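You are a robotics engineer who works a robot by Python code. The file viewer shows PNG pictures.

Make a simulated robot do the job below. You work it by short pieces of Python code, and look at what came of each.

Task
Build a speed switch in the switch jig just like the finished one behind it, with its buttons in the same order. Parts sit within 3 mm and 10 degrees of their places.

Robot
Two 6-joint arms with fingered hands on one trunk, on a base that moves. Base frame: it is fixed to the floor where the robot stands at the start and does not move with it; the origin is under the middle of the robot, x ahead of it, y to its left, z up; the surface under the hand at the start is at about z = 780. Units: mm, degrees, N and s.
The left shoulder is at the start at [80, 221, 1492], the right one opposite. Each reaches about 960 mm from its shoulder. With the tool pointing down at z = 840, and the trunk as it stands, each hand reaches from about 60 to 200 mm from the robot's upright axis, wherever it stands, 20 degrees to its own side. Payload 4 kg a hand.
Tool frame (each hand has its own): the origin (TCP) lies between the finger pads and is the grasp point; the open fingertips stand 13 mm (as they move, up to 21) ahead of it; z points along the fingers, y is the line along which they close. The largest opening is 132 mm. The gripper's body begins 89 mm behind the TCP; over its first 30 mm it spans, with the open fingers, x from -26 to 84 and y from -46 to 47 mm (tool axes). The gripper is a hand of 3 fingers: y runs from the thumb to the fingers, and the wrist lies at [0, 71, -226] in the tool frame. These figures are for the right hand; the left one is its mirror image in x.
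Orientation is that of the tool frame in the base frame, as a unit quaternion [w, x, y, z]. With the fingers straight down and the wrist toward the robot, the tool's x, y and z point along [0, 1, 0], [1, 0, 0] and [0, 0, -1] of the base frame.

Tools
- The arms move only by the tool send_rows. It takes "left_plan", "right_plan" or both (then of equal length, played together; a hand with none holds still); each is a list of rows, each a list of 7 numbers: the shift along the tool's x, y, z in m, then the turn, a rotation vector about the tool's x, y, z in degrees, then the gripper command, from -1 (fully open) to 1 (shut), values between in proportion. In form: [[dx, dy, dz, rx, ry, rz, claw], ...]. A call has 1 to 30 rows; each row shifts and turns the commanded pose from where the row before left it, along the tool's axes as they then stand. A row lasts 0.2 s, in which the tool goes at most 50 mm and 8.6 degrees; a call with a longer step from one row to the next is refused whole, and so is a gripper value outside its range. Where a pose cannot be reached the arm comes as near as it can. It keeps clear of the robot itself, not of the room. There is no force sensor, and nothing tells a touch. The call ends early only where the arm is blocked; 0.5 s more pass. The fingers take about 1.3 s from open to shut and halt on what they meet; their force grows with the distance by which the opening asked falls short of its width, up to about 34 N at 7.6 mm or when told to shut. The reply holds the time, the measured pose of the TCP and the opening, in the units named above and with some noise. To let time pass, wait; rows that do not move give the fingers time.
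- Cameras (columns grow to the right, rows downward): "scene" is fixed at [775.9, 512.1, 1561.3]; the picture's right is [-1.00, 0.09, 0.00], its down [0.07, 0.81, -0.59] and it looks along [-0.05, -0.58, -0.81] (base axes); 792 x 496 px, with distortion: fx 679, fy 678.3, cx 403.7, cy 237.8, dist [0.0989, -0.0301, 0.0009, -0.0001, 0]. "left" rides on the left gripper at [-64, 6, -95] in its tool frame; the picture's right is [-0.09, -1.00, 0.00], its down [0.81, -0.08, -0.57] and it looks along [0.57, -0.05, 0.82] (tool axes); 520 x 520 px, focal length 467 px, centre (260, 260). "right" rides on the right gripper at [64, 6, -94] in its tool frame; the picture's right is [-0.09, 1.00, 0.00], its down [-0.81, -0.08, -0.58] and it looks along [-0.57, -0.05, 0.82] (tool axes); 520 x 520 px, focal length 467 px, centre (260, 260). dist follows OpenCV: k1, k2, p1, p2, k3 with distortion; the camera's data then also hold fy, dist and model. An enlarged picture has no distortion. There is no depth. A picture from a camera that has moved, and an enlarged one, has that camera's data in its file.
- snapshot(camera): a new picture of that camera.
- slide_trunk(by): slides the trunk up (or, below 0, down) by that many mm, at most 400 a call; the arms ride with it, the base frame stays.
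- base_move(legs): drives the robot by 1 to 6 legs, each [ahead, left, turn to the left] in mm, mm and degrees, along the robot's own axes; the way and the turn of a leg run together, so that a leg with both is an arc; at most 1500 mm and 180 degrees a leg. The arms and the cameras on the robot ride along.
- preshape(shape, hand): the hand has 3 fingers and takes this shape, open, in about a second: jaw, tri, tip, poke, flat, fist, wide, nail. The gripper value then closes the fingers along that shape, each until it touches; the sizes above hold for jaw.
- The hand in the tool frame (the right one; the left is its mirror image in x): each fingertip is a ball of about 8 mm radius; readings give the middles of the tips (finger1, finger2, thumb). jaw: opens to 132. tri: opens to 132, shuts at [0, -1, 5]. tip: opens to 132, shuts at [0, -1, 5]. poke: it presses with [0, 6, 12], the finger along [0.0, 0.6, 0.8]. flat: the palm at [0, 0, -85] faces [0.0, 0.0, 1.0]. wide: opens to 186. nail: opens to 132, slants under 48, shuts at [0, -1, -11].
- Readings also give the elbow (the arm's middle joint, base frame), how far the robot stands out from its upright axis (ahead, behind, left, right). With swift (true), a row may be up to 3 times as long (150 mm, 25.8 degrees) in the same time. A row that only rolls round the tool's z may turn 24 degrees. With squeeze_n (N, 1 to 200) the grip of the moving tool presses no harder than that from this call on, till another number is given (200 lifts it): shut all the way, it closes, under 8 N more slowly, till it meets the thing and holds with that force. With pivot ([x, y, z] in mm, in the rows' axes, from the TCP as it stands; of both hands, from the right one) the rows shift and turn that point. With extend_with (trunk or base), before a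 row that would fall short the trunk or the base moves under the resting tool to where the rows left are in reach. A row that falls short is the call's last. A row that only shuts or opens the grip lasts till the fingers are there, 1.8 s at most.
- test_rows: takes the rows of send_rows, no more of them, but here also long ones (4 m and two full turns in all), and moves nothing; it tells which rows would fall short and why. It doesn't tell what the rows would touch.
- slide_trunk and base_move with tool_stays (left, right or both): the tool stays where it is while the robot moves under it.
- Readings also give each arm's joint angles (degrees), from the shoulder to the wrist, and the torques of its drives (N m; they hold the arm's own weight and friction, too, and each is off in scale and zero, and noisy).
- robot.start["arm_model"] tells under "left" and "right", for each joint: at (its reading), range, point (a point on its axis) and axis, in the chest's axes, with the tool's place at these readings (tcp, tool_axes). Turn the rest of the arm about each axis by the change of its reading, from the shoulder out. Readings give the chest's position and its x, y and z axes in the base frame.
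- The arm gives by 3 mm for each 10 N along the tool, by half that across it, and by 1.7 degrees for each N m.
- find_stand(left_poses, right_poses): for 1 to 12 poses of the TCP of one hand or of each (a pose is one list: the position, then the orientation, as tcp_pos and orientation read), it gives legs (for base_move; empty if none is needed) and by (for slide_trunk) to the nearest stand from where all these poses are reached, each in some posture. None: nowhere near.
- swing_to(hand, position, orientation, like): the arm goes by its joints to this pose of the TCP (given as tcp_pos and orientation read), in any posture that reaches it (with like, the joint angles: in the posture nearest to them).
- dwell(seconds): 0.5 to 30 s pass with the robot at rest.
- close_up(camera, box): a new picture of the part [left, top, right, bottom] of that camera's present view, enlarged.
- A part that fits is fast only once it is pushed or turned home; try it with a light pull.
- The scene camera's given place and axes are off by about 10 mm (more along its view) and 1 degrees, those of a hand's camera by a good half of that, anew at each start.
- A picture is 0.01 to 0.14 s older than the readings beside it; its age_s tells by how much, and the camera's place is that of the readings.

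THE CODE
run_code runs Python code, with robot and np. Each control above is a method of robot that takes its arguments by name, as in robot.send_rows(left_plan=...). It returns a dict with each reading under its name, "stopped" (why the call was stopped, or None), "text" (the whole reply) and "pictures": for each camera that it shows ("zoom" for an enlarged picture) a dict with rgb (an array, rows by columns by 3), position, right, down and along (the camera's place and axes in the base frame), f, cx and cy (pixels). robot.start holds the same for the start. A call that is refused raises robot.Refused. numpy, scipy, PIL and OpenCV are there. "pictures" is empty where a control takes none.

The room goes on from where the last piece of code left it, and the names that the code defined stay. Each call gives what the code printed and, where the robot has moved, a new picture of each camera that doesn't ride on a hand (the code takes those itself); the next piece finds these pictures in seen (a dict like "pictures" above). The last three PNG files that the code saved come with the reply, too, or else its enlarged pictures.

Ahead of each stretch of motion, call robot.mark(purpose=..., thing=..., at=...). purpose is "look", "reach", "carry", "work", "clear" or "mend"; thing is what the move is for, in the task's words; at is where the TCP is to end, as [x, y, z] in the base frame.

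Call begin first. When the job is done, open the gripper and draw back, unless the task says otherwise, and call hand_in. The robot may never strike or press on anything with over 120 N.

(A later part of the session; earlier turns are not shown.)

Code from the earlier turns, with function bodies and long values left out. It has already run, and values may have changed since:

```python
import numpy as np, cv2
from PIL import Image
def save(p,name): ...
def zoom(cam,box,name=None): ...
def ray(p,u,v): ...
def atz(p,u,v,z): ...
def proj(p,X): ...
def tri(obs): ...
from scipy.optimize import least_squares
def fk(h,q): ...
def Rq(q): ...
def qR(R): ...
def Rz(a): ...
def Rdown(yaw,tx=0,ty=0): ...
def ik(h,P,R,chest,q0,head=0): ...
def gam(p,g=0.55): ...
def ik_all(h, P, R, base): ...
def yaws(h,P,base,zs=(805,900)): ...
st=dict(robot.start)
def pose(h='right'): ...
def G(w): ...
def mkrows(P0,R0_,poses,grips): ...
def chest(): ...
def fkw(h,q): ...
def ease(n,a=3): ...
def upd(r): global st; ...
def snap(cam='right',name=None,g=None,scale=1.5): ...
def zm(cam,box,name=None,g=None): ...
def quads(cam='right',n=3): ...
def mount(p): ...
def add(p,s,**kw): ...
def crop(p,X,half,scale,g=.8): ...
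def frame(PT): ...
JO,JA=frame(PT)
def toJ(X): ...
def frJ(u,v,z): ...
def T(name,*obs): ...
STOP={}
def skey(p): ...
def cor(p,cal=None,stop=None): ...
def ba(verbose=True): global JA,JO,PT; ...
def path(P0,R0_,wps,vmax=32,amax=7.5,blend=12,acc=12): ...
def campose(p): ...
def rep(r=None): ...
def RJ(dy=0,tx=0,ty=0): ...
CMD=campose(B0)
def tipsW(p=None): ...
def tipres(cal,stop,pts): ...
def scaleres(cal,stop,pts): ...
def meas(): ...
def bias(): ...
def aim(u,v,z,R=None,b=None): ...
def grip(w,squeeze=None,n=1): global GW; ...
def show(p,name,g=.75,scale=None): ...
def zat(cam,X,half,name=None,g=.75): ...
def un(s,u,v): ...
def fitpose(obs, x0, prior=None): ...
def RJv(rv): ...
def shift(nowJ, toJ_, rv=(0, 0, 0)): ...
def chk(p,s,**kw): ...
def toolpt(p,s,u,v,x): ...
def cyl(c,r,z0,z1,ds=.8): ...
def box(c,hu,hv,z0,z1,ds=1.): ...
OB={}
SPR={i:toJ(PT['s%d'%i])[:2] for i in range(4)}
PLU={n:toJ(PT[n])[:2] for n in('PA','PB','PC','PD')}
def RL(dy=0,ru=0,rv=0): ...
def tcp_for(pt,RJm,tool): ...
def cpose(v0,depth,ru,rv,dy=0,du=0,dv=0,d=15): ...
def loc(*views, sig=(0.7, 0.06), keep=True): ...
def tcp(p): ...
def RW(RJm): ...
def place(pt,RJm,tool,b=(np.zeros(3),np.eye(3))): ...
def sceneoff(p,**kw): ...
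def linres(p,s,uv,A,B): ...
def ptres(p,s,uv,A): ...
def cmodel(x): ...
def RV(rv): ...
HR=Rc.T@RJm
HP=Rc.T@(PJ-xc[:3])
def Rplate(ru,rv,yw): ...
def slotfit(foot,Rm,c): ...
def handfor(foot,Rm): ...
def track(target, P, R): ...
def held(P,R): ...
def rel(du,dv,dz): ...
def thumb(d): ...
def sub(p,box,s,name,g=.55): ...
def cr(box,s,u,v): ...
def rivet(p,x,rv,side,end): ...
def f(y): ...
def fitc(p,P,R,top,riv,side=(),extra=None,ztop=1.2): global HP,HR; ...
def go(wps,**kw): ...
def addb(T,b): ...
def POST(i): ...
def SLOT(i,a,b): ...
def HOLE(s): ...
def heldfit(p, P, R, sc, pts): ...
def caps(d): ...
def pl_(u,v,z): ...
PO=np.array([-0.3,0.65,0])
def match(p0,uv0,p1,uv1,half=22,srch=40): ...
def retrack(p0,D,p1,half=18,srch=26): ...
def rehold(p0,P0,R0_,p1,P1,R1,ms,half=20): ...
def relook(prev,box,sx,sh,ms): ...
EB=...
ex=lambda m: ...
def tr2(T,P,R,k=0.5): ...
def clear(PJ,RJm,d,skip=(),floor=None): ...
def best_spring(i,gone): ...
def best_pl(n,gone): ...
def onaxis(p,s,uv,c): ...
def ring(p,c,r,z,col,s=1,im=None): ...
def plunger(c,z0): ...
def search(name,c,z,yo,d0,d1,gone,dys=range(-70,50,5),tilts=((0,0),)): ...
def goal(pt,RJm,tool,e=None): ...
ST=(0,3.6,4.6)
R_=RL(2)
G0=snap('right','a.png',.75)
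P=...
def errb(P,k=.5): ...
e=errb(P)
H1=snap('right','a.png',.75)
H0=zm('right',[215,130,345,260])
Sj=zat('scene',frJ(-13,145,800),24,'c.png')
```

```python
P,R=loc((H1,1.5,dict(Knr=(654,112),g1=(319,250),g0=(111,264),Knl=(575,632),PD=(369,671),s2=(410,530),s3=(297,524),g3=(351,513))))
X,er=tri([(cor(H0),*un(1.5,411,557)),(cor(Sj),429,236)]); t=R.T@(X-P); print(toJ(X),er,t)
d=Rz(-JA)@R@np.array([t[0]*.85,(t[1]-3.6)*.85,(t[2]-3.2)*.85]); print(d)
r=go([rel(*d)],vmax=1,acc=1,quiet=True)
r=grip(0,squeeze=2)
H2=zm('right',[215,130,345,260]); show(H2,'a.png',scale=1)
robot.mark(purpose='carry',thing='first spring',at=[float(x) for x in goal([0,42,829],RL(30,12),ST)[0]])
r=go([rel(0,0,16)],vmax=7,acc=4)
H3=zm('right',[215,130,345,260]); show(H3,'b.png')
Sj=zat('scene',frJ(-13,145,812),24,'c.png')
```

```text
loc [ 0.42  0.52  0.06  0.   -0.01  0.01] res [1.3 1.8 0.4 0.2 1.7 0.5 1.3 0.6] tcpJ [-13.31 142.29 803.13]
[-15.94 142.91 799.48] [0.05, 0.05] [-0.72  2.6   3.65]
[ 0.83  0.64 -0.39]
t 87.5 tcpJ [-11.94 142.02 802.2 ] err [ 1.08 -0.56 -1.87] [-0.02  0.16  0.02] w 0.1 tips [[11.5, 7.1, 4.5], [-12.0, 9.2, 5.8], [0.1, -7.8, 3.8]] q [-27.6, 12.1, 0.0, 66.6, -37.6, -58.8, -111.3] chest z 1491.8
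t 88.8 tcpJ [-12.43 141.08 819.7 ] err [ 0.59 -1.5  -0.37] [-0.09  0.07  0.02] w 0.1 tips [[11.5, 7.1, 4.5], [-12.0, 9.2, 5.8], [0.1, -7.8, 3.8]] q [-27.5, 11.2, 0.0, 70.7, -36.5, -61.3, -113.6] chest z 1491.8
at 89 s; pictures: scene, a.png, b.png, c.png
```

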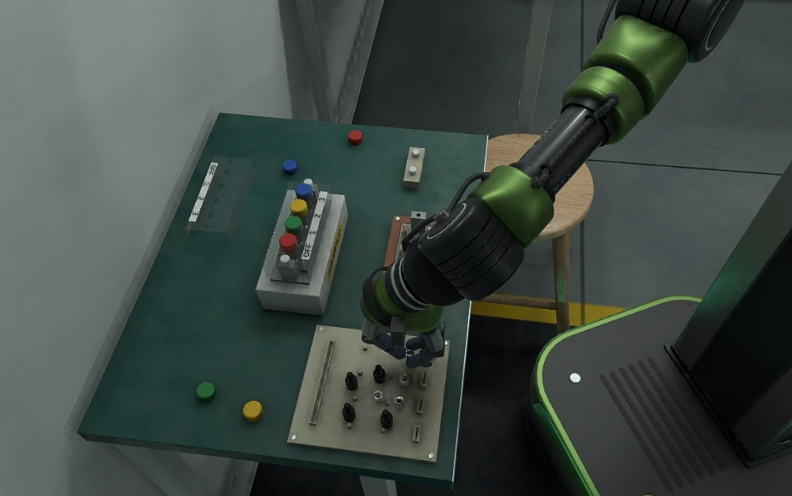

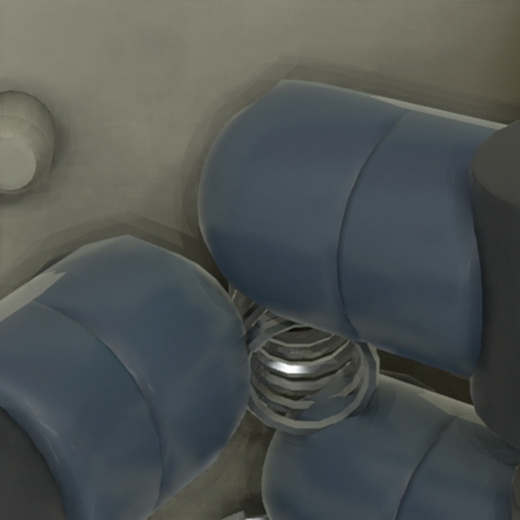

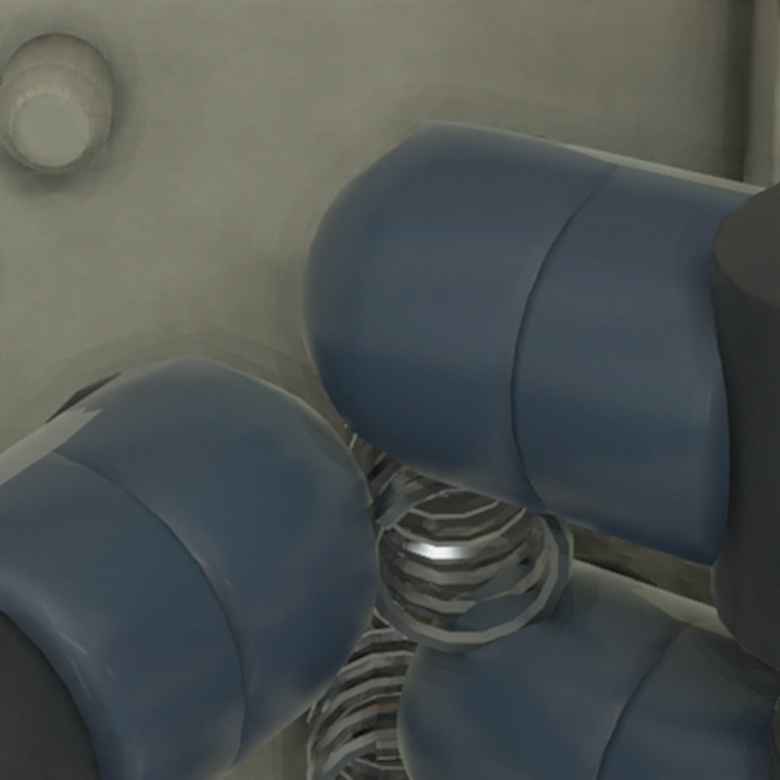

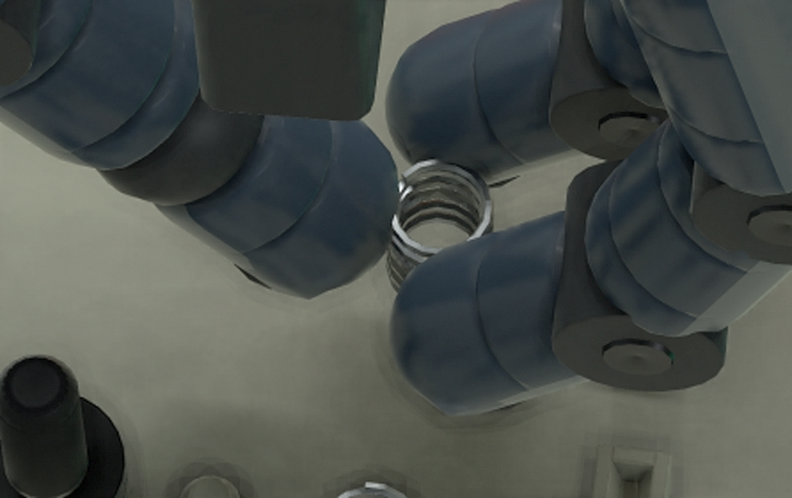

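```python
def circ(x,r,h,n=120):
    Rm=RV([x[3],x[4],0]); a=np.linspace(0,2*np.pi,n,endpoint=False)
    X=np.array(x[:3])+(Rm@np.stack([r*np.cos(a),r*np.sin(a),np.full(n,h)])).T
    return JO+X@Rz(JA).T
def circres(p,s,uv,x,r,h):
    q=cor(p); X=circ(x,r,h,360); U=proj(q,X); d=np.linalg.norm(U-un(s,*uv),axis=1); k=d.argmin(); t=U[(k+1)%360]-U[k-1]; t/=np.linalg.norm(t); w=np.array(un(s,*uv))-U[k]
    return (t[0]*w[1]-t[1]*w[0])*np.linalg.norm(X[k]-q['position'])/q['f']
def silres(p,s,uv,x,r):
    o,d=ray(cor(p),*un(s,*uv)); A=frJ(*x[:3]); ax=Rz(JA)@RV([x[3],x[4],0])[:,2]; n=np.cross(d,ax); n/=np.linalg.norm(n); return abs((o-A)@n)-r
def axpt(x,h): return frJ(*(np.array(x[:3])+RV([x[3],x[4],0])[:,2]*h))
def sethand(x,P,R):
    global HR,HP; Rc=RV([x[3],x[4],0]); Rh=Rz(-JA)@R; HR=Rc.T@Rh; HP=Rc.T@(toJ(P)-x[:3])
    ax=Rh.T@Rc[:,2]; print('part',np.round(x,2),'foot in tool',Rh.T@(x[:3]-toJ(P)),'axis in tool deg',np.degrees(ax[:2]))
def overlay(p,x,rings,s,name,box=None,g=.65):
    im=cv2.resize(gam(p,g),None,fx=s,fy=s,interpolation=cv2.INTER_CUBIC)
    for k,(r_,h) in enumerate(rings):
        for q in (proj(cor(p),circ(x,r_,h,60))+.5)*s-.5: cv2.circle(im,(int(round(q[0])),int(round(q[1]))),1,[(255,0,0),(0,255,0),(255,255,0),(0,255,255),(255,0,255)][k%5],-1)
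    if box: im=im[int(box[1]*s):int(box[3]*s),int(box[0]*s):int(box[2]*s)]
    Image.fromarray(im).save(name)
SH=13.8
P,R=loc((H3,1.5,dict(g1=(50,128))),keep=False)
def f(x): return np.r_[ptres(H3,1.5,(473,562),axpt(x,SH))/.15,ptres(Sj,1,(443,207),axpt(x,SH))/.15,silres(H3,1.5,(346,432),x,4.9)/.2,silres(Sj,1,(387,265),x,4.9)/.2,
    [circres(Sj,1,uv,x,4.1,0)/.3 for uv in((413,233),(438,219),(468,232))],x[3]/6]
s=least_squares(f,[-14,142,802,0,-10]); xs=s.x; print(np.round(s.fun,1)); sethand(xs,P,R)
overlay(H3,xs,[(4.9,SH),(4.9,0),(4.1,0)],3,'a.png',box=(190,230,430,470)); overlay(Sj,xs,[(4.9,SH),(4.9,0),(4.1,0)],4,'b.png',box=(350,130,540,320))
```

```text
loc [-0.4   0.28  0.02  0.    0.01  0.  ] res [0.1] tcpJ [-11.61 141.16 818.2 ]
[-0.1  0.   0.1 -0.1  0.2  0.3 -1.   0.7  0.1 -0.7]
part [-16.26 140.7  801.68  -4.11  -3.67] foot in tool [ 0.29  4.64 16.52] axis in tool deg [-4.21  3.6 ]
at 89 s; pictures: a.png, b.png
```

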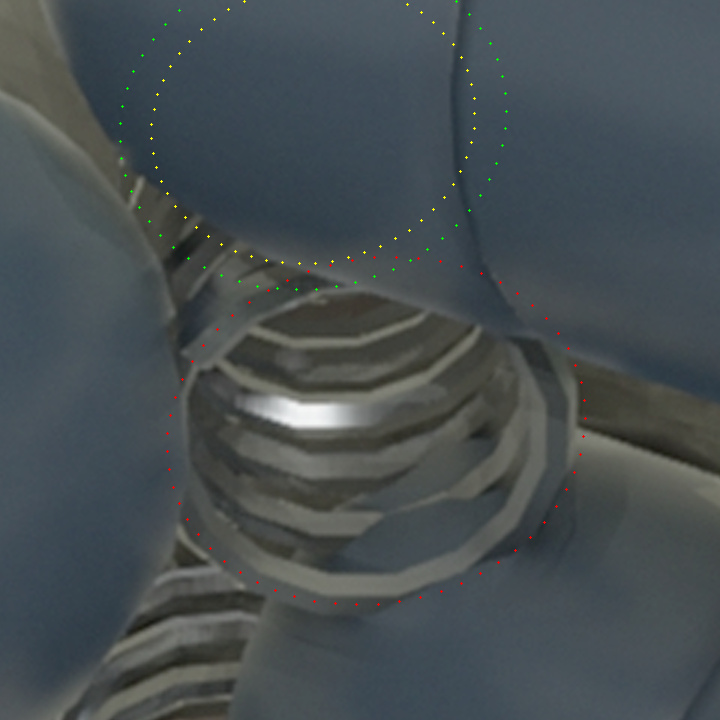

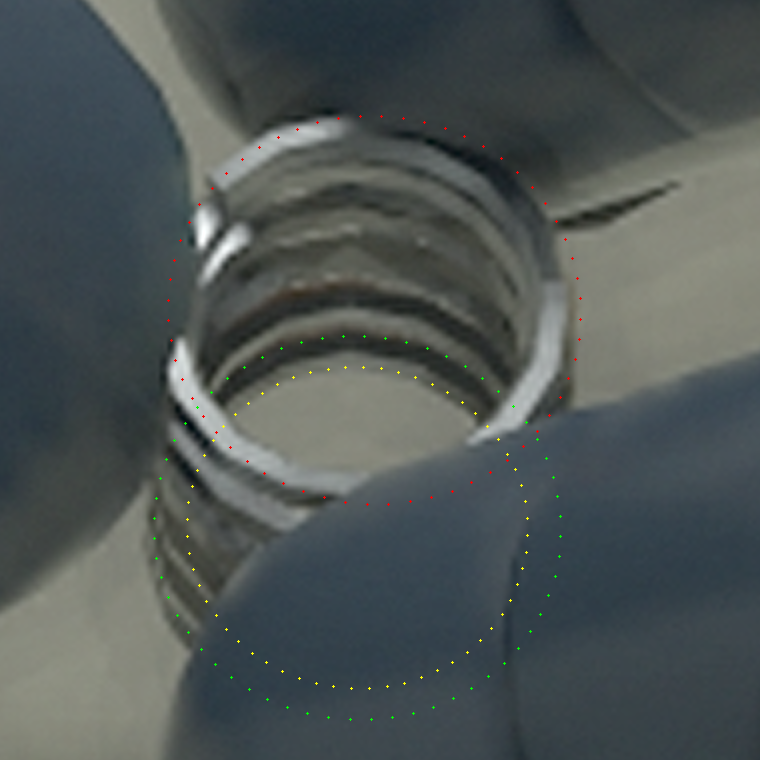

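```python
def qfor(T,cz=None):
    c=st['chest position']; s=[q for q in ik_all('right',T[0],T[1],(c[0]-6.3,c[1],15.2,cz or c[2])) if q[5]<0]; return s[0] if s else None
def yawof(): return np.degrees(np.arctan2(-HR[1,1],-HR[0,1]))
def partR(dy,ru=0,rv=0): return RV([ru,rv,0])@RV([0,0,dy-yawof()])
def over(i,e,Rm): return np.array(pl_(0,-42+28*i,821.1))-Rm[:,2]*e
for dy in(20,28,35):
    for ru,rv in((6,0),(10,0),(14,0),(10,-5)):
        Rm=partR(dy,ru,rv); T=handfor(over(3,4,Rm),Rm); print(dy,ru,rv,[clear(toJ(T[0])-PO,Rz(-JA)@T[1],d,skip=('post3',)) for d in(16,21)],qfor(T))
```

```text
20 6 0 [(-2.4, 'block1', 4), (-1.5, 'block1', 4)] [  -7.9    -2.42    0.     88.73   -4.05  -46.76 -158.07]
20 10 0 [(-1.5, 'block1', 4), (-0.9, 'c0', 16)] [  -5.78   -3.76    0.     89.35    1.29  -43.66 -161.28]
20 14 0 [(-0.7, 'c0', 16), (-0.6, 'c0', 16)] [  -3.59   -4.93    0.     89.58    7.39  -40.69 -165.29]
20 10 -5 [(-1.7, 'block1', 4), (-1.0, 'block1', 4)] [  -7.81   -6.14    0.     91.01   -4.62  -38.97 -156.98]
28 6 0 [(-1.6, 'block1', 4), (-0.9, 'c0', 16)] [  -6.73   -2.27    0.     88.47    3.53  -45.93 -170.62]
28 10 0 [(-0.8, 'block1', 4), (-0.4, 'c0', 16)] None
28 14 0 [(-0.1, 'c0', 16), (0.1, 'c0', 16)] None
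28 10 -5 [(-1.1, 'block1', 4), (-0.0, 'block1', 4)] [  -6.55   -5.97    0.     90.76    4.45  -38.15 -171.35]
35 6 0 [(-0.8, 'block1', 4), (-0.5, 'block1', 8)] None
35 10 0 [(-0.1, 'block1', 4), (0.1, 'block1', 8)] None
35 14 0 [(0.7, 'c0', 16), (0.8, 'block1', 8)] [ -1.39  -4.27   0.    88.5   23.32 -41.69 169.03]
35 10 -5 [(-0.3, 'block1', 4), (0.2, 'block1', 8)] None
at 89 s; pictures: none, as the robot has not moved
```

```python
Rm=partR(21,13,-2); T=handfor(over(3,3.2,Rm),Rm); print([clear(toJ(T[0])-PO,Rz(-JA)@T[1],d,skip=('post3',)) for d in(16,21)],qfor(T))
del OB['s0']
T1=handfor(over(3,3.2,Rm)+[0,0,7.5],Rm); T0=handfor(over(3,3.2,Rm)+[0,4,24],Rm)
r=go([rel(3,-8,34),addb(T0,-EB),addb(T1,-EB)],vmax=26,blend=8,acc=9,extra=1)
Ja=zm('right',[130,0,430,300]); show(Ja,'a.png',scale=1.6); print(toJ(campose(Ja)[0]),toJ(T1[0]))
J2=zm('right',[215,130,345,260]); show(J2,'b.png',g=.6)
Js2=zat('scene',frJ(3,42,826),22,'c.png',g=.6)
```

```text
[(-0.3, 'block1', 4), (0.4, 'block1', 4)] [  -4.74   -5.66    0.     90.41    4.82  -39.45 -164.54]
t 90.9 tcpJ [  5.74  39.4  841.8 ] err [ 2.42 -1.45 -1.09] [-0.32 -0.12 -0.16] w 0.1 tips [[11.5, 7.1, 4.5], [-12.0, 9.2, 5.8], [0.1, -7.8, 3.8]] q [-5.0, -6.4, 0.0, 92.8, 4.1, -41.4, -163.8] chest z 1492.3
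[  5.3   41.29 841.12] [  5.12  40.85 841.69]
at 91 s; pictures: scene, a.png, b.png, c.png
```

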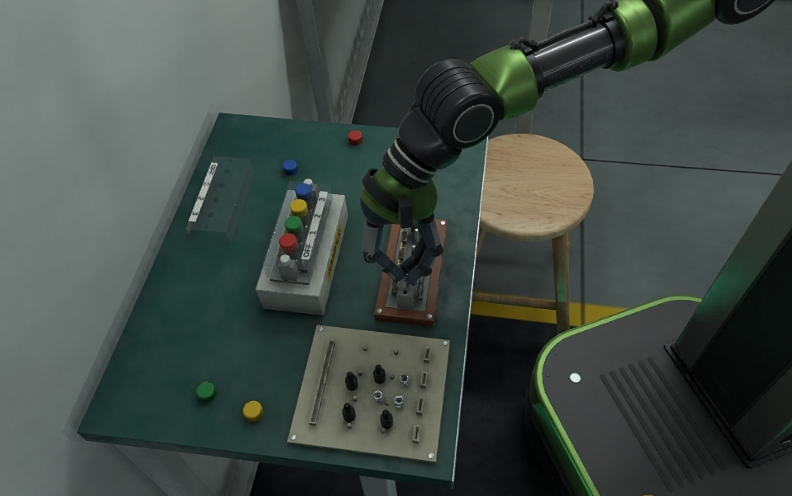

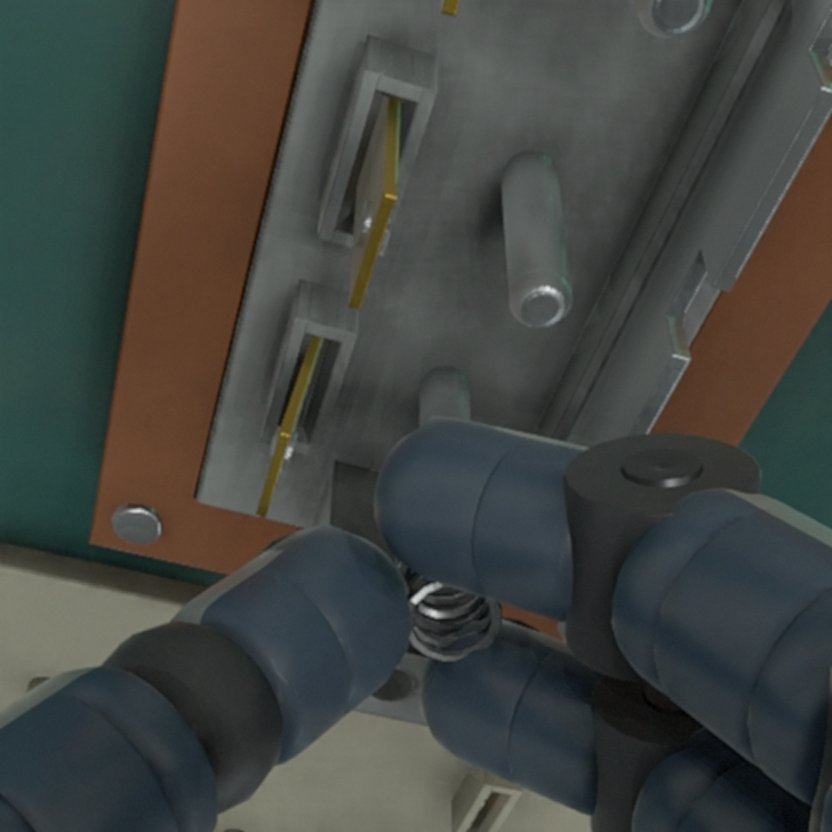

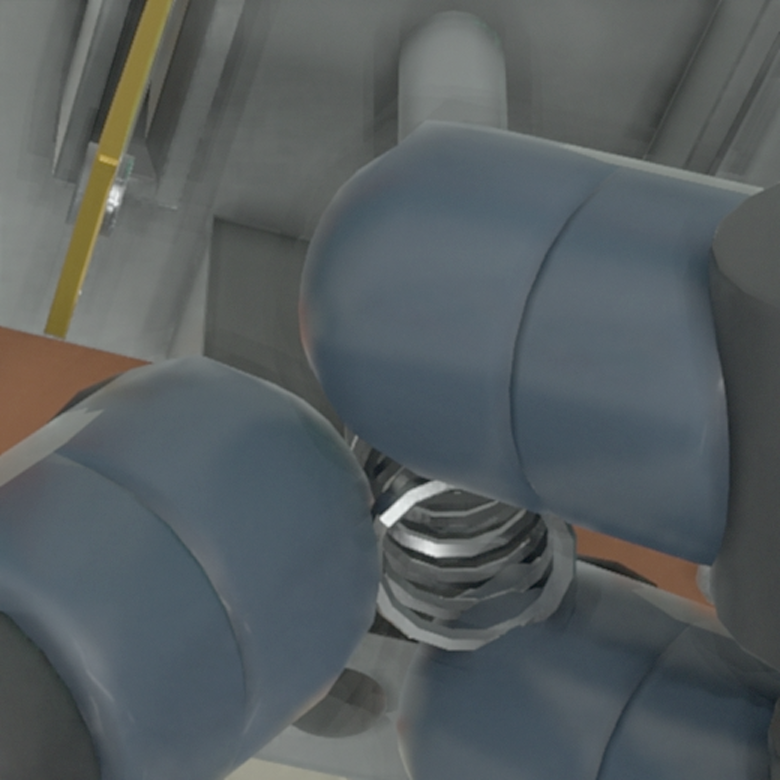

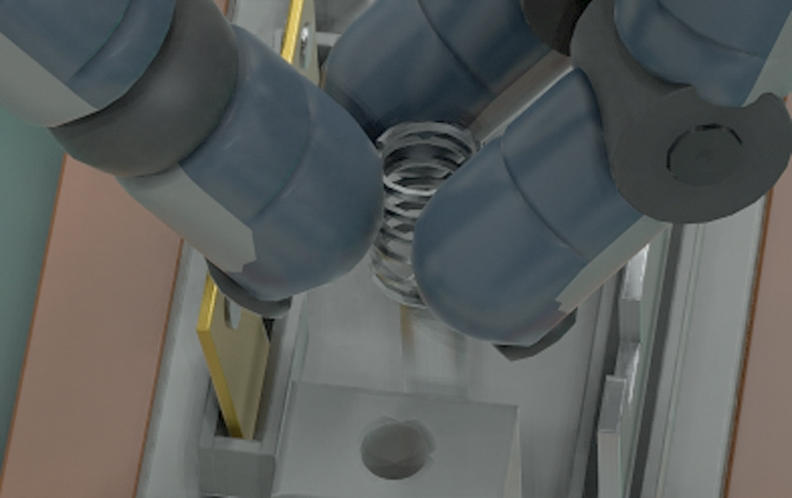

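```python
Dm={POST(2):(540,305),POST(1):(676,10),SLOT(2,1,-1):(363,71),SLOT(2,-1,-1):(436,90),SLOT(2,1,1):(317,233),SLOT(3,1,-1):(294,320),'Jfl':(136,524)}
P,R=loc((Ja,1.6,Dm),keep=False,sig=(.7,.1))
foot,Rm_=held(P,R); ax=Rm_[:,2]; x0=np.r_[foot,np.degrees(-np.arcsin(ax[1])),np.degrees(np.arcsin(ax[0]))]; print('held',x0)
def f(x): return np.r_[ptres(J2,1.5,(475,563),axpt(x,SH))/.15,ptres(Js2,1,(426,158),axpt(x,SH))/.25,silres(J2,1.5,(346,432),x,4.9)/.2,
    [circres(Js2,1,uv,x,4.9,0)/.25 for uv in((371,262),(385,292),(410,305))],(x[3:]-x0[3:])/3,(x[:3]-x0[:3])/1]
s=least_squares(f,x0); xs=s.x; print(np.round(s.fun,1)); sethand(xs,P,R); print('post',np.array(POST(3)),sceneoff(Js2,Hl=(395,449)))
overlay(Js2,xs,[(4.9,SH),(4.9,0)],3,'b.png',box=(320,100,560,360))
```

```text
loc [-0.04 -0.38  0.1   0.    0.01  0.02] res [1.5 1.1 1.2 0.6 2.3 1.8 0.2] tcpJ [  5.32  40.91 841.22]
held [  0.28  43.36 825.    12.7   -2.04]
[-0.9 -0.   1.6 -0.5  0.4 -0.2 -0.5 -0.1 -0.1  0.1  0.  -0.3  0.2]
part [  0.3   43.11 825.23  12.4   -1.74] foot in tool [ 0.47  4.7  16.23] axis in tool deg [-4.39  3.2 ]
post [ -0.05  42.65 821.1 ] [[-0.02  0.48  0.  ]]
at 91 s; pictures: b.png
```

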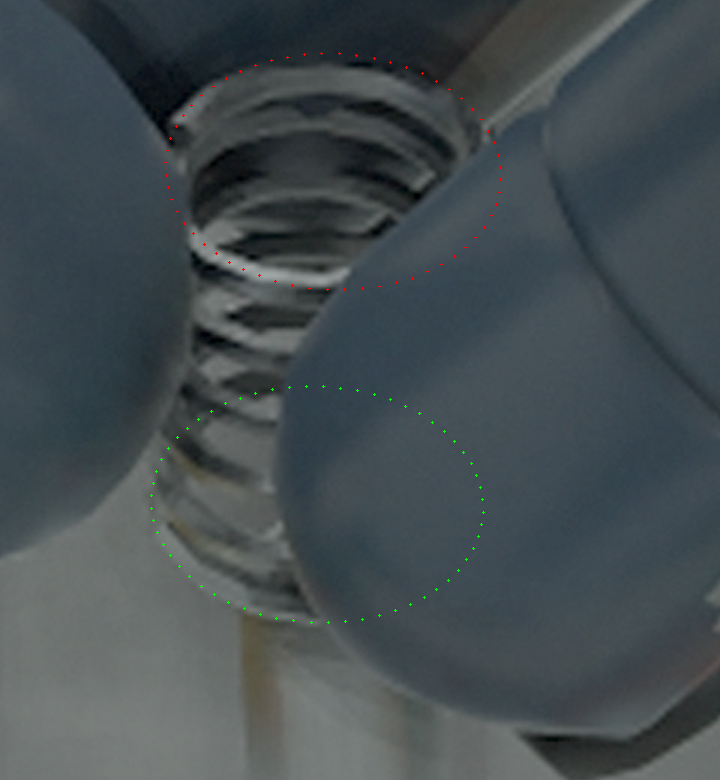

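```python
e0=Rz(-JA)@(P-CMD[0]); e=errb(P); d=np.array([0.05,43.0,817.8])-xs[:3]+e0-e; print(d)
r=go([rel(d[0],d[1],-2),rel(*d)],vmax=2.5,acc=2,blend=0,extra=1)
ms=[np.array([0,0,SH])]
V1=relook((Ja,list(Dm),Js2,P,R),[130,0,430,300],frJ(3,42,822),22,ms); show(V1[2],'c.png',g=.6)
J2=zm('right',[215,130,345,260]); show(J2,'b.png',g=.6,scale=1)
```

```text
err [ 2.    0.06 -1.67]
[-0.15 -0.08 -7.67]
t 92.1 tcpJ [  4.07  39.92 834.1 ] err [ 0.89 -0.85 -1.13] [-0.32 -0.12 -0.16] w 0.1 tips [[11.5, 7.1, 4.5], [-12.0, 9.6, 5.4], [-0.4, -6.4, 3.8]] q [-5.2, -6.3, 0.0, 91.5, 3.9, -40.2, -163.6] chest z 1492.3
loc [-0.45  0.15 -0.3  -0.02  0.03 -0.01] res [0.6 0.3 0.3 0.3 0.1 0.7] tcpJ [  4.31  41.01 834.32]
slide [0.09 0.04 0.  ] res [-0.2  0.   0.1  0.2  0. ] foot [ -0.76  43.25 818.27]
at 92 s; pictures: scene, c.png, b.png
```

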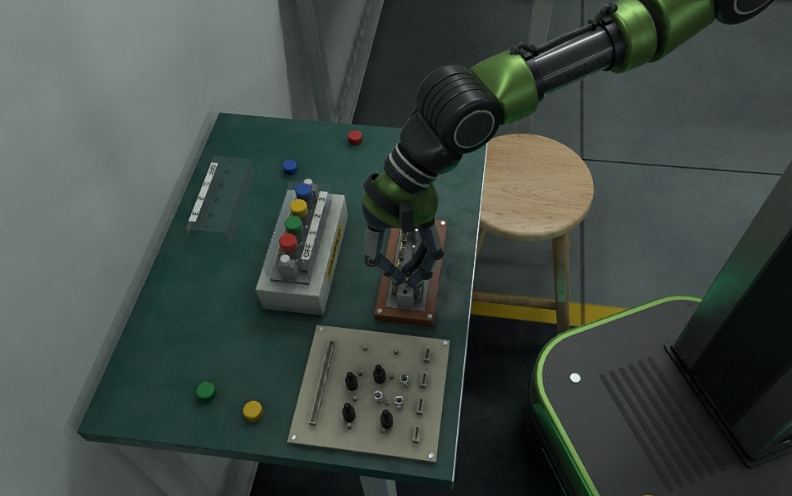

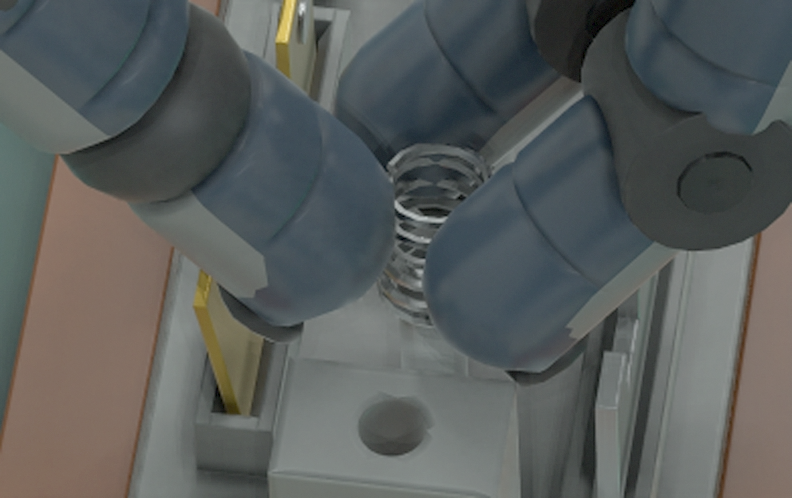

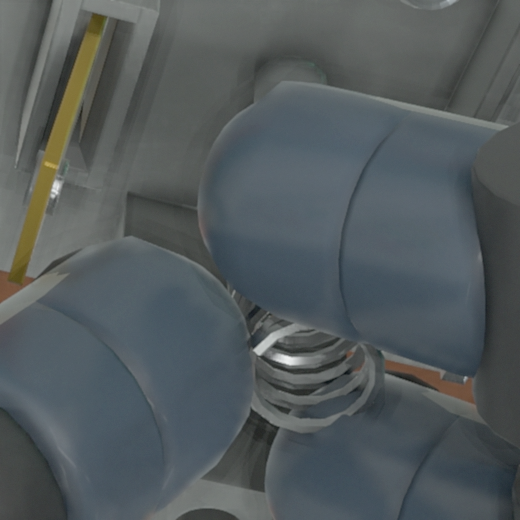

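```python
robot.mark(purpose='clear',thing='first spring',at=[float(x) for x in CMD[0]+[0,0,25]])
r=go([rel(0,0,0.01)],w=6,wspan=(0,1),vmax=.005,acc=2,blend=0,extra=2)
J2=zm('right',[190,80,370,260]); show(J2,'b.png',g=.6)
Js2=zat('scene',frJ(3,42,818),22,'c.png',g=.6)
```

```text
t 93.3 tcpJ [  4.55  40.04 834.6 ] err [ 1.38 -0.73 -0.64] [-0.32 -0.12 -0.16] w 6.9 tips [[12.0, 11.8, 5.8], [-12.7, 11.3, 4.6], [-0.2, -12.6, 3.5]] q [-5.1, -6.2, 0.0, 91.5, 4.0, -40.3, -163.7] chest z 1492.3
at 93 s; pictures: scene, b.png, c.png
```

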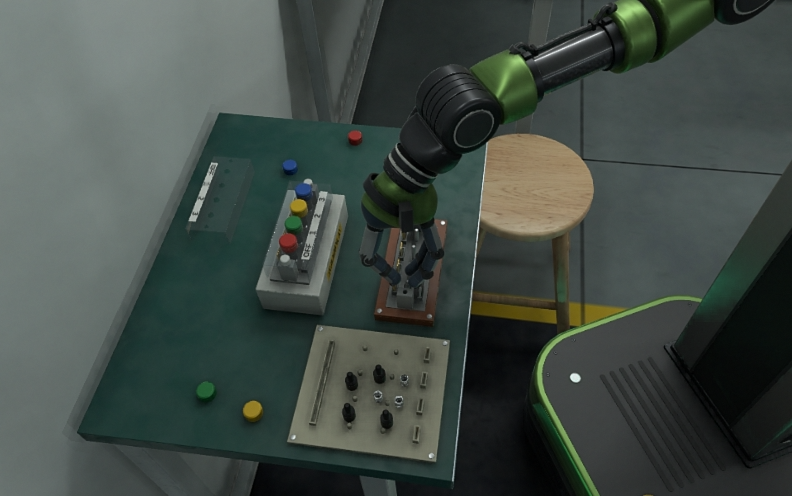

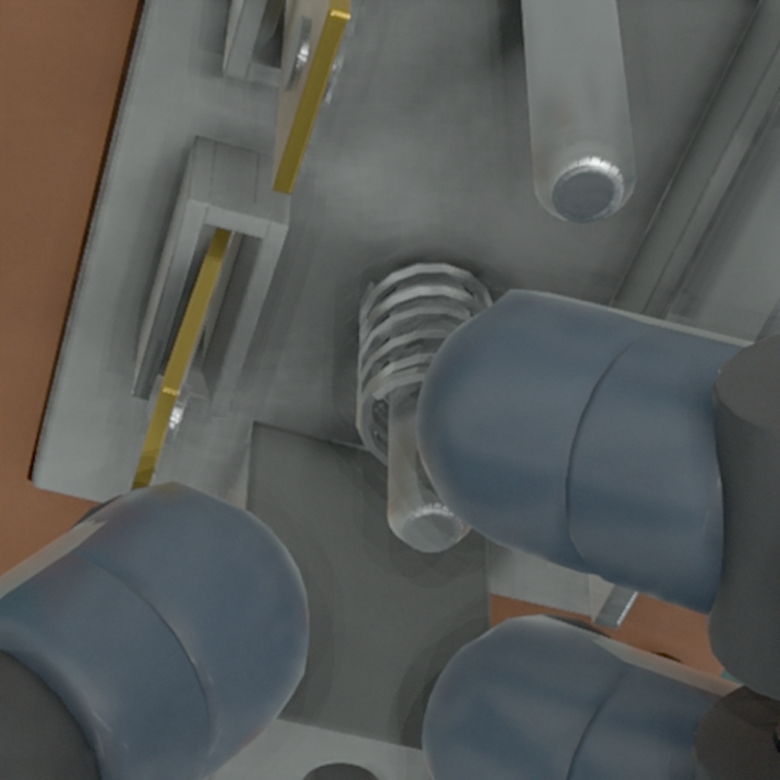

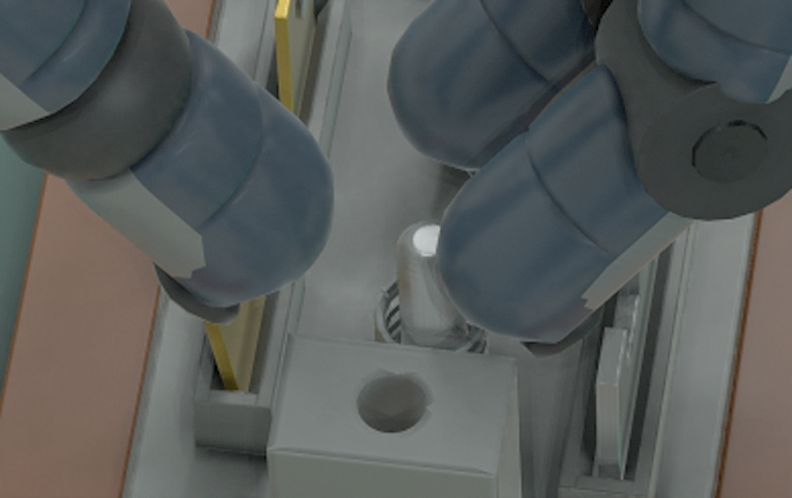

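```python
PTL=(0,2.8,4.6)
print(search('PC',PLU['PC'],799.8,2.8,29,23,(),dys=range(-12,6,2)))
R_=RL(-4); c=PLU['PC']
robot.mark(purpose='reach',thing='first plunger',at=[float(x) for x in goal([*c,799.8],R_,PTL,np.zeros(3))[0]])
r=go([rel(0,0,18),goal([c[0]-2,c[1]-10,843],R_,PTL),goal([*c,833],R_,PTL),goal([*c,813],R_,PTL)],w=13,wspan=(.2,.6),vmax=28,blend=7,extra=2)
G0=snap('right','a.png',.75); print(toJ(campose(G0)[0]))
Sj=zat('scene',frJ(*c,806),30,'c.png')
```

```text
[(0.0, -4, (0, 0), (1.0, 's3'), (0.7, 'peg1_43')), (-0.4, -6, (0, 0), (0.6, 's3'), (0.7, 'peg1_3'))]
t 95.7 tcpJ [ 19.13 165.4  818.3 ] err [ 0.18 -0.15 -0.5 ] [ 0.09 -0.07 -0.1 ] w 12.4 tips [[12.5, 13.7, 6.3], [-11.9, 13.4, 5.2], [-0.1, -14.9, 3.6]] q [-26.5, 19.2, 0.0, 59.1, -39.0, -61.5, -106.5] chest z 1491.3
[ 20.84 165.45 816.15]
at 96 s; pictures: scene, a.png, c.png
```

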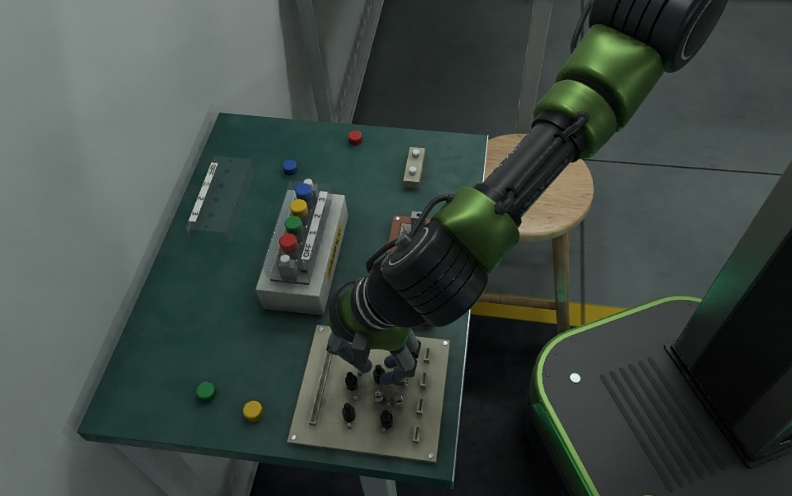

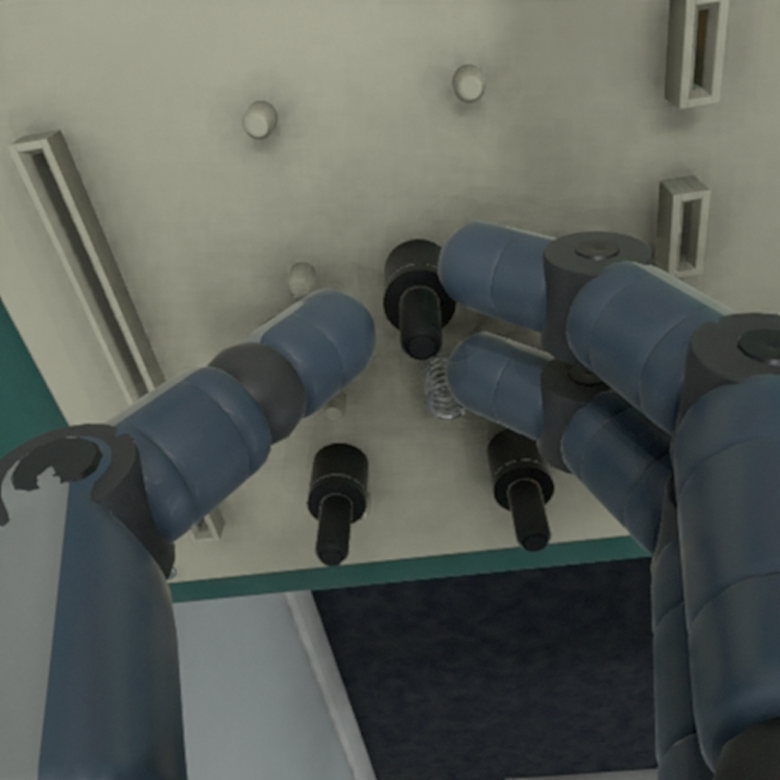

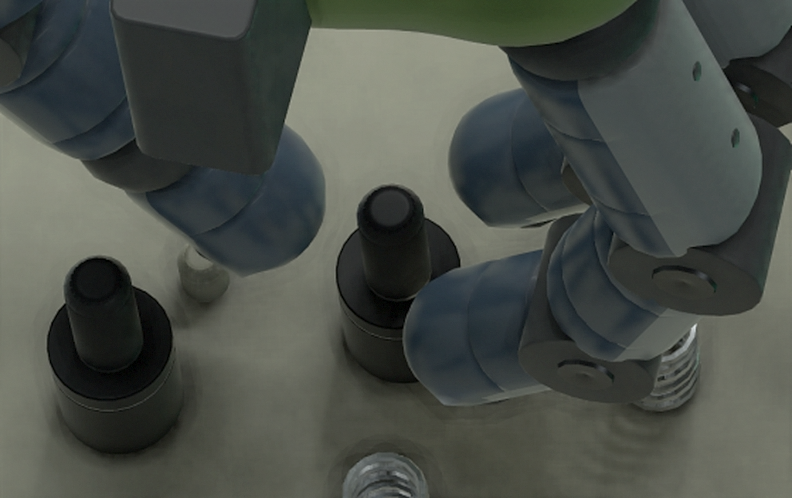

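```python
P,R=loc((G0,1.5,dict(g0=(258,124),g1=(469,87),PC=(423,346),PB=(332,555),PD=(535,540),s3=(446,402))))
print(toJ(atz(cor(Sj),390,206,817.8)))
e=errb(P); c2_=c+[0,-.4]
r=go([goal([*c2_,807],R_,PTL,e),goal([*c2_,799.9],R_,PTL,e)],vmax=4,acc=3,blend=2,extra=1)
H1=snap('right'); P,R=loc((H1,1,retrack(G0,['g0','g1','PC','PB','PD'],H1,10,14)),keep=False); t=R.T@(frJ(*c,799.9)-P); print('in tool',t)
if abs(t[0])<1.2 and abs(t[1]-2.8)<1.6 and 3.6<t[2]<6:
    r=grip(0,squeeze=3)
    robot.mark(purpose='carry',thing='first plunger',at=[float(x) for x in goal([0,42,831],RL(25),PTL)[0]])
    r=go([rel(0,0,22)],vmax=8,acc=4)
H3=zm('right',[205,110,365,270]); show(H3,'b.png',g=.5)
Sj=zat('scene',frJ(*c,822),26,'c.png',g=.5)
```

```text
loc [-1.11  0.31  0.68  0.02  0.01  0.01] res [0.3 0.5 1.5 0.9 0.7 1.7] tcpJ [ 19.66 165.51 816.83]
[ 17.92 165.74 817.8 ]
err [ 0.71 -0.05 -1.97]
t 96.8 tcpJ [ 20.31 164.76 805.1 ] err [ 0.82 -0.42 -0.98] [ 0.16  0.01 -0.03] w 12.4 tips [[12.5, 13.7, 6.3], [-11.9, 13.4, 5.2], [-0.1, -14.9, 3.6]] q [-26.3, 20.1, 0.0, 55.5, -39.9, -59.3, -104.7] chest z 1491.3
loc [-1.12  0.24  0.16  0.01  0.01 -0.  ] res [0.3 0.5 0.6 0.4] tcpJ [ 20.63 165.42 804.43]
in tool [-0.13  2.69  4.53]
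t 97.7 tcpJ [ 20.26 164.54 804.8 ] err [ 0.77 -0.63 -1.28] [ 0.16  0.01 -0.03] w 6.6 tips [[12.1, 9.5, 5.6], [-12.2, 9.2, 5.2], [0.7, -12.4, 4.1]] q [-26.3, 20.1, 0.0, 55.5, -39.9, -59.3, -104.6] chest z 1491.3
t 99.2 tcpJ [ 20.21 164.74 826.5 ] err [ 0.73 -0.44 -1.58] [ 0.16  0.01 -0.03] w 6.3 tips [[12.1, 9.5, 5.6], [-12.2, 9.2, 5.2], [0.7, -12.4, 4.1]] q [-26.4, 18.5, 0.0, 61.7, -38.3, -62.9, -108.0] chest z 1491.3
at 99 s; pictures: scene, b.png, c.png
```

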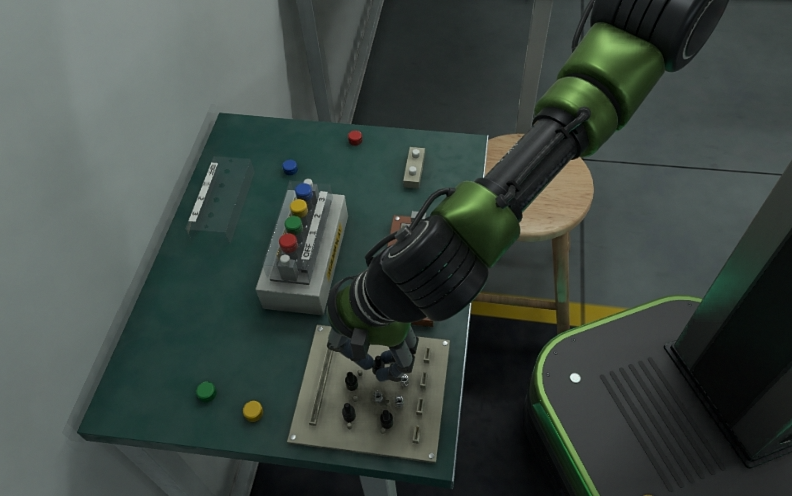

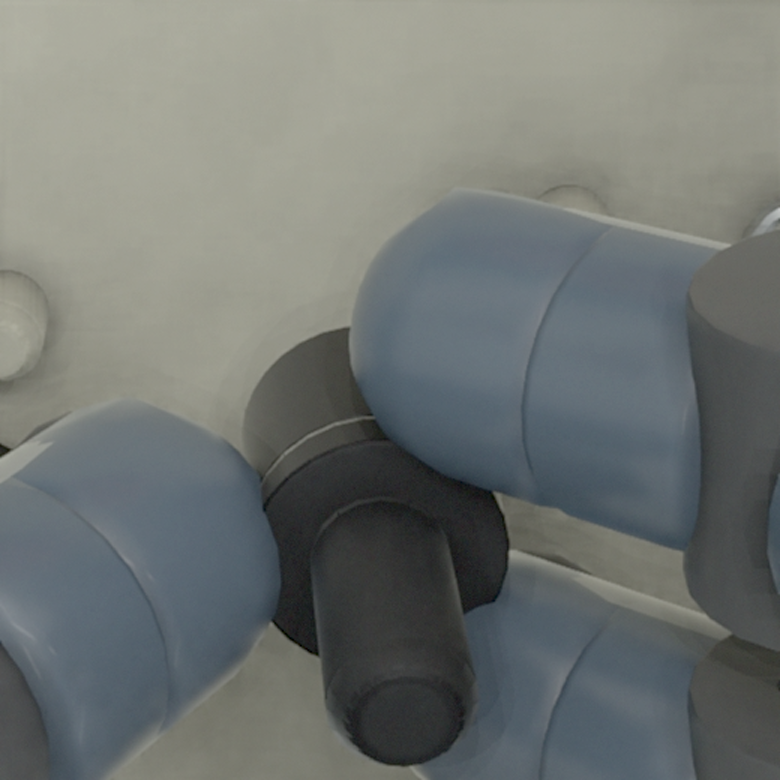

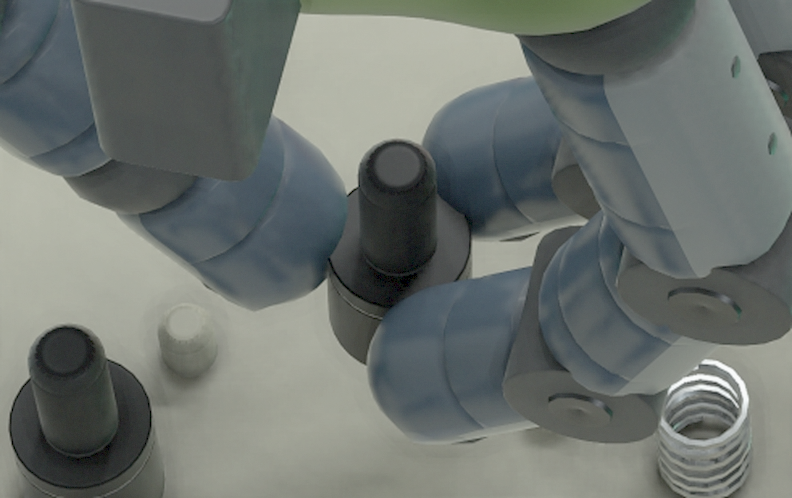

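```python
def fitround(ph,ps,H,Sx,x0,free=True,show_=None):
    # H, Sx: lists of ('c',uv,h) centre on axis or ('r',uv,r,h) point on a ring, for the hand picture (1.5x) and the scene picture
    k=skey(ph); s0=STOP.get(k,np.zeros(6)).copy()
    def f(y):
        x=y[:5]; STOP[k]=s0+np.r_[y[5:8],0,0,0]; out=[]
        for p,s,L,sg in((ph,1.5,H,.1),(ps,1,Sx,.15)):
            for it in L:
                out+=list(ptres(p,s,it[1],axpt(x,it[2]))/sg) if it[0]=='c' else [(circres(p,s,it[1],x,it[2],it[3]) if it[0]=='r' else silres(p,s,it[1],x,it[2]))/sg]
        return np.r_[out,y[5:8]/(0.8 if free else 0.2),(x[3:]-x0[3:])/8]
    s=least_squares(f,np.r_[x0,0,0,0],diff_step=None,loss='soft_l1'); f(s.x); print('res',np.round(s.fun,1)); P,R=tcp(ph); sethand(s.x[:5],P,R); return s.x[:5],P,R
PRB,PRS=7.15,3.9
H=[('c',(410,722),32.3)]+[('r',uv,PRB,0) for uv in((244,430),(270,368),(330,330))]+[('r',uv,PRB,16) for uv in((290,476),(360,441),(509,545),(497,597),(300,643))]
Sx=[('c',(398,166),32.3)]+[('r',uv,PRB,16) for uv in((335,280),(375,305),(472,250),(455,208))]+[('r',uv,PRB,0) for uv in((335,330),(360,360))]
xs,P,R=fitround(H3,Sj,H,Sx,np.r_[c,807,0,0])
del OB['PC']; OB['spr3']=cyl((0,42),5,797,810.7)
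for dy in(20,24,27):
    for ru in(0,3):
        Rm=partR(dy,ru,0); T=handfor(over(3,4,Rm),Rm); print(dy,ru,[clear(toJ(T[0])-PO,Rz(-JA)@T[1],d,skip=('post3',)) for d in(22,27)],qfor(T))
```

```text
res [-0.8 -1.6  0.9 -0.4 -0.9  2.5  3.   0.2  0.1 -0.2  0.2  2.7  3.9  1.5  2.3 -2.1 -0.6 -1.7  0.7  3.1 -0.4  0.1 -0.4]
part [ 18.11 166.8  809.85   0.69  -3.09] foot in tool [ 0.65  1.75 16.06] axis in tool deg [0.76 2.99]
20 0 [(-2.9, 'block1', 4), (-1.5, 'c0', 16)] [ -13.95    0.24    0.     86.67  -17.61  -53.42 -151.23]
20 3 [(-2.5, 'block1', 4), (-1.3, 'c0', 16)] [ -12.53   -1.04    0.     87.9   -14.76  -51.   -152.37]
24 0 [(-1.9, 'block1', 4), (-1.5, 'c0', 16)] [ -13.41   -0.01    0.     86.95  -14.54  -52.18 -156.71]
24 3 [(-1.5, 'block1', 4), (-1.2, 'c0', 16)] [ -11.97   -1.27    0.     88.12  -11.53  -49.8  -158.06]
27 0 [(-1.4, 'c0', 16), (-1.2, 'c0', 16)] [ -12.99   -0.17    0.     87.13  -12.1   -51.41 -160.94]
27 3 [(-1.1, 'c0', 16), (-0.9, 'c0', 16)] [ -11.54   -1.41    0.     88.25   -8.96  -49.06 -162.45]
at 99 s; pictures: none, as the robot has not moved
```

```python
STOP.pop(skey(H3),None); P,R=tcp(H3); print(toJ(P),toJ(pose()[0]))
X,er=tri([(cor(H3),*un(1.5,410,722)),(cor(Sj),398,166)]); print('top',toJ(X),er,R.T@(X-P))
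xs,P,R=fitround(H3,Sj,H,Sx,np.r_[toJ(X)-[0,0,32.3],0,0])
rings=[(PRB,0),(PRB,16),(PRS,16),(2.3,32.3)]
overlay(H3,xs,rings,2.4,'a.png',box=(120,190,400,520),g=.5); overlay(Sj,xs,rings,3,'b.png',box=(300,120,520,400),g=.5)
```

```text
[ 19.96 164.73 826.27] [ 20.21 164.74 826.5 ]
top [ 16.57 165.31 840.69] [0.1, 0.1] [ -0.38   3.41 -14.42]
res [-0.8 -1.6  0.9 -0.4 -0.9  2.5  3.   0.2  0.1 -0.2  0.2  2.7  3.9  1.5  2.3 -2.1 -0.6 -1.7  0.7  3.1 -0.4  0.1 -0.4]
part [ 18.11 166.8  809.85   0.69  -3.09] foot in tool [ 0.65  1.75 16.06] axis in tool deg [0.76 2.99]
at 99 s; pictures: a.png, b.png
```

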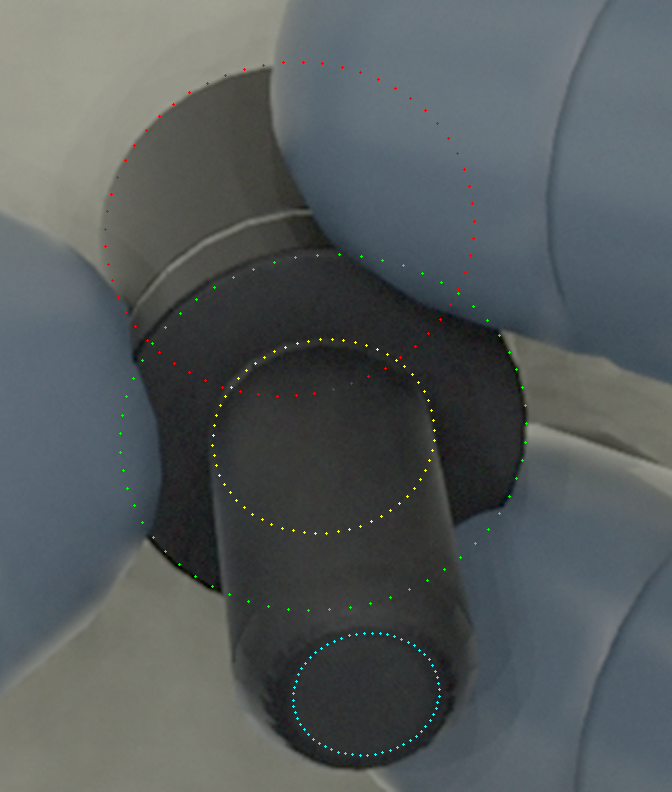

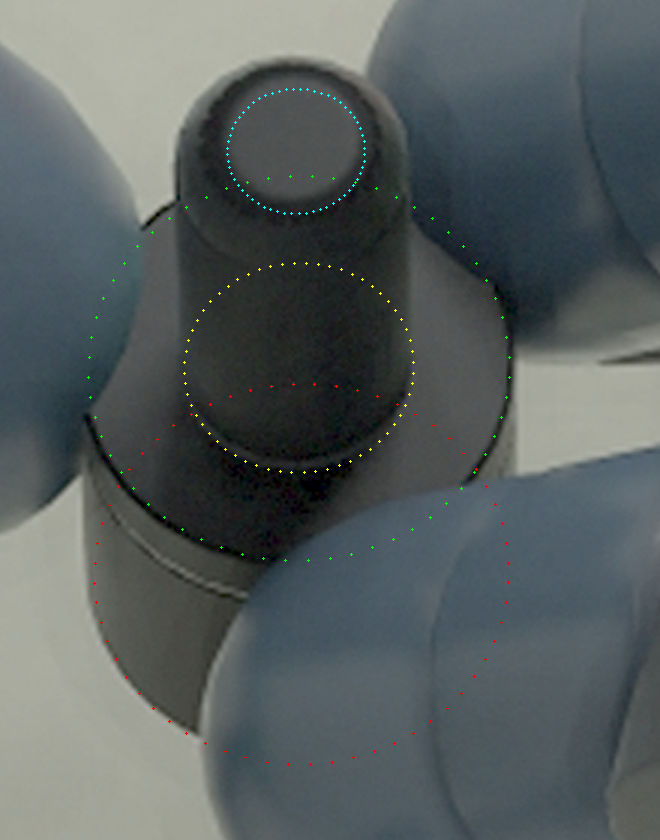

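```python
STOP.pop(skey(H3),None)
def f(y):
    x=y[:5]; r_,hb,ht=y[5:8]; out=[]
    for p,s,L,sg in((H3,1.5,H,.1),(Sj,1,Sx,.15)):
        for it in L:
            out+=list(ptres(p,s,it[1],axpt(x,ht))/sg) if it[0]=='c' else [circres(p,s,it[1],x,r_,hb if it[3] else 0)/sg]
    return np.r_[out,(ht-32.5)/.4]
s=least_squares(f,np.r_[toJ(X)-[0,0,32.3],0,0,7.2,16,32.3]); print(s.x,np.round(s.fun,1)); PRB,PHB,PHT=s.x[5:]; P,R=tcp(H3); xs=s.x[:5]; sethand(xs,P,R)
for dy in(24,28,31):
    for ru,rv in((0,0),(3,0),(3,-3)):
        Rm=partR(dy,ru,rv); T=handfor(over(3,3.5,Rm),Rm); print(dy,ru,rv,[clear(toJ(T[0])-PO,Rz(-JA)@T[1],d,skip=('post3',)) for d in(22,27)],qfor(T))
```

```text
[ 18.33 165.66 808.1    0.41  -3.08   7.41  15.14  32.54] [-1.   0.7 -0.2  0.3  0.8 -0.2  0.2  0.2  1.3  0.6  0.5  1.   2.2 -0.9  0.1 -3.5 -1.  -1.2  0.1]
part [ 18.33 165.66 808.1    0.41  -3.08] foot in tool [-0.76  1.71 18.17] axis in tool deg [0.47 2.99]
24 0 0 [(-0.3, 'block1', 4), (1.0, 'c0', 16)] [ -13.03   -0.18    0.     87.59  -13.93  -52.46 -157.29]
24 3 0 [(0.3, 'block1', 4), (1.3, 'c0', 16)] [ -11.57   -1.44    0.     88.73  -10.88  -50.08 -158.67]
24 3 -3 [(0.2, 'block1', 4), (1.8, 'block1', 4)] [ -12.88   -2.83    0.     89.71  -14.55  -47.8  -155.97]
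28 0 0 [(0.5, 'block1', 4), (1.0, 'c0', 16)] [ -12.46   -0.36    0.     87.79  -10.64  -51.5  -162.96]
28 3 0 [(1.1, 'block1', 4), (1.4, 'c0', 16)] [ -10.98   -1.6     0.     88.87   -7.42  -49.17 -164.56]
28 3 -3 [(1.0, 'block1', 4), (1.7, 'block1', 8)] [ -12.28   -3.      0.     89.87  -10.99  -46.76 -162.02]
31 0 0 [(0.4, 'block1', 8), (0.3, 'block1', 8)] [ -12.03   -0.46    0.     87.9    -8.08  -50.95 -167.3 ]
31 3 0 [(1.0, 'block1', 8), (0.9, 'block1', 8)] [ -10.53   -1.68    0.     88.94   -4.72  -48.67 -169.07]
31 3 -3 [(1.1, 'block1', 8), (0.9, 'block1', 8)] [ -11.82   -3.1     0.     89.96   -8.18  -46.17 -166.68]
at 99 s; pictures: none, as the robot has not moved
```

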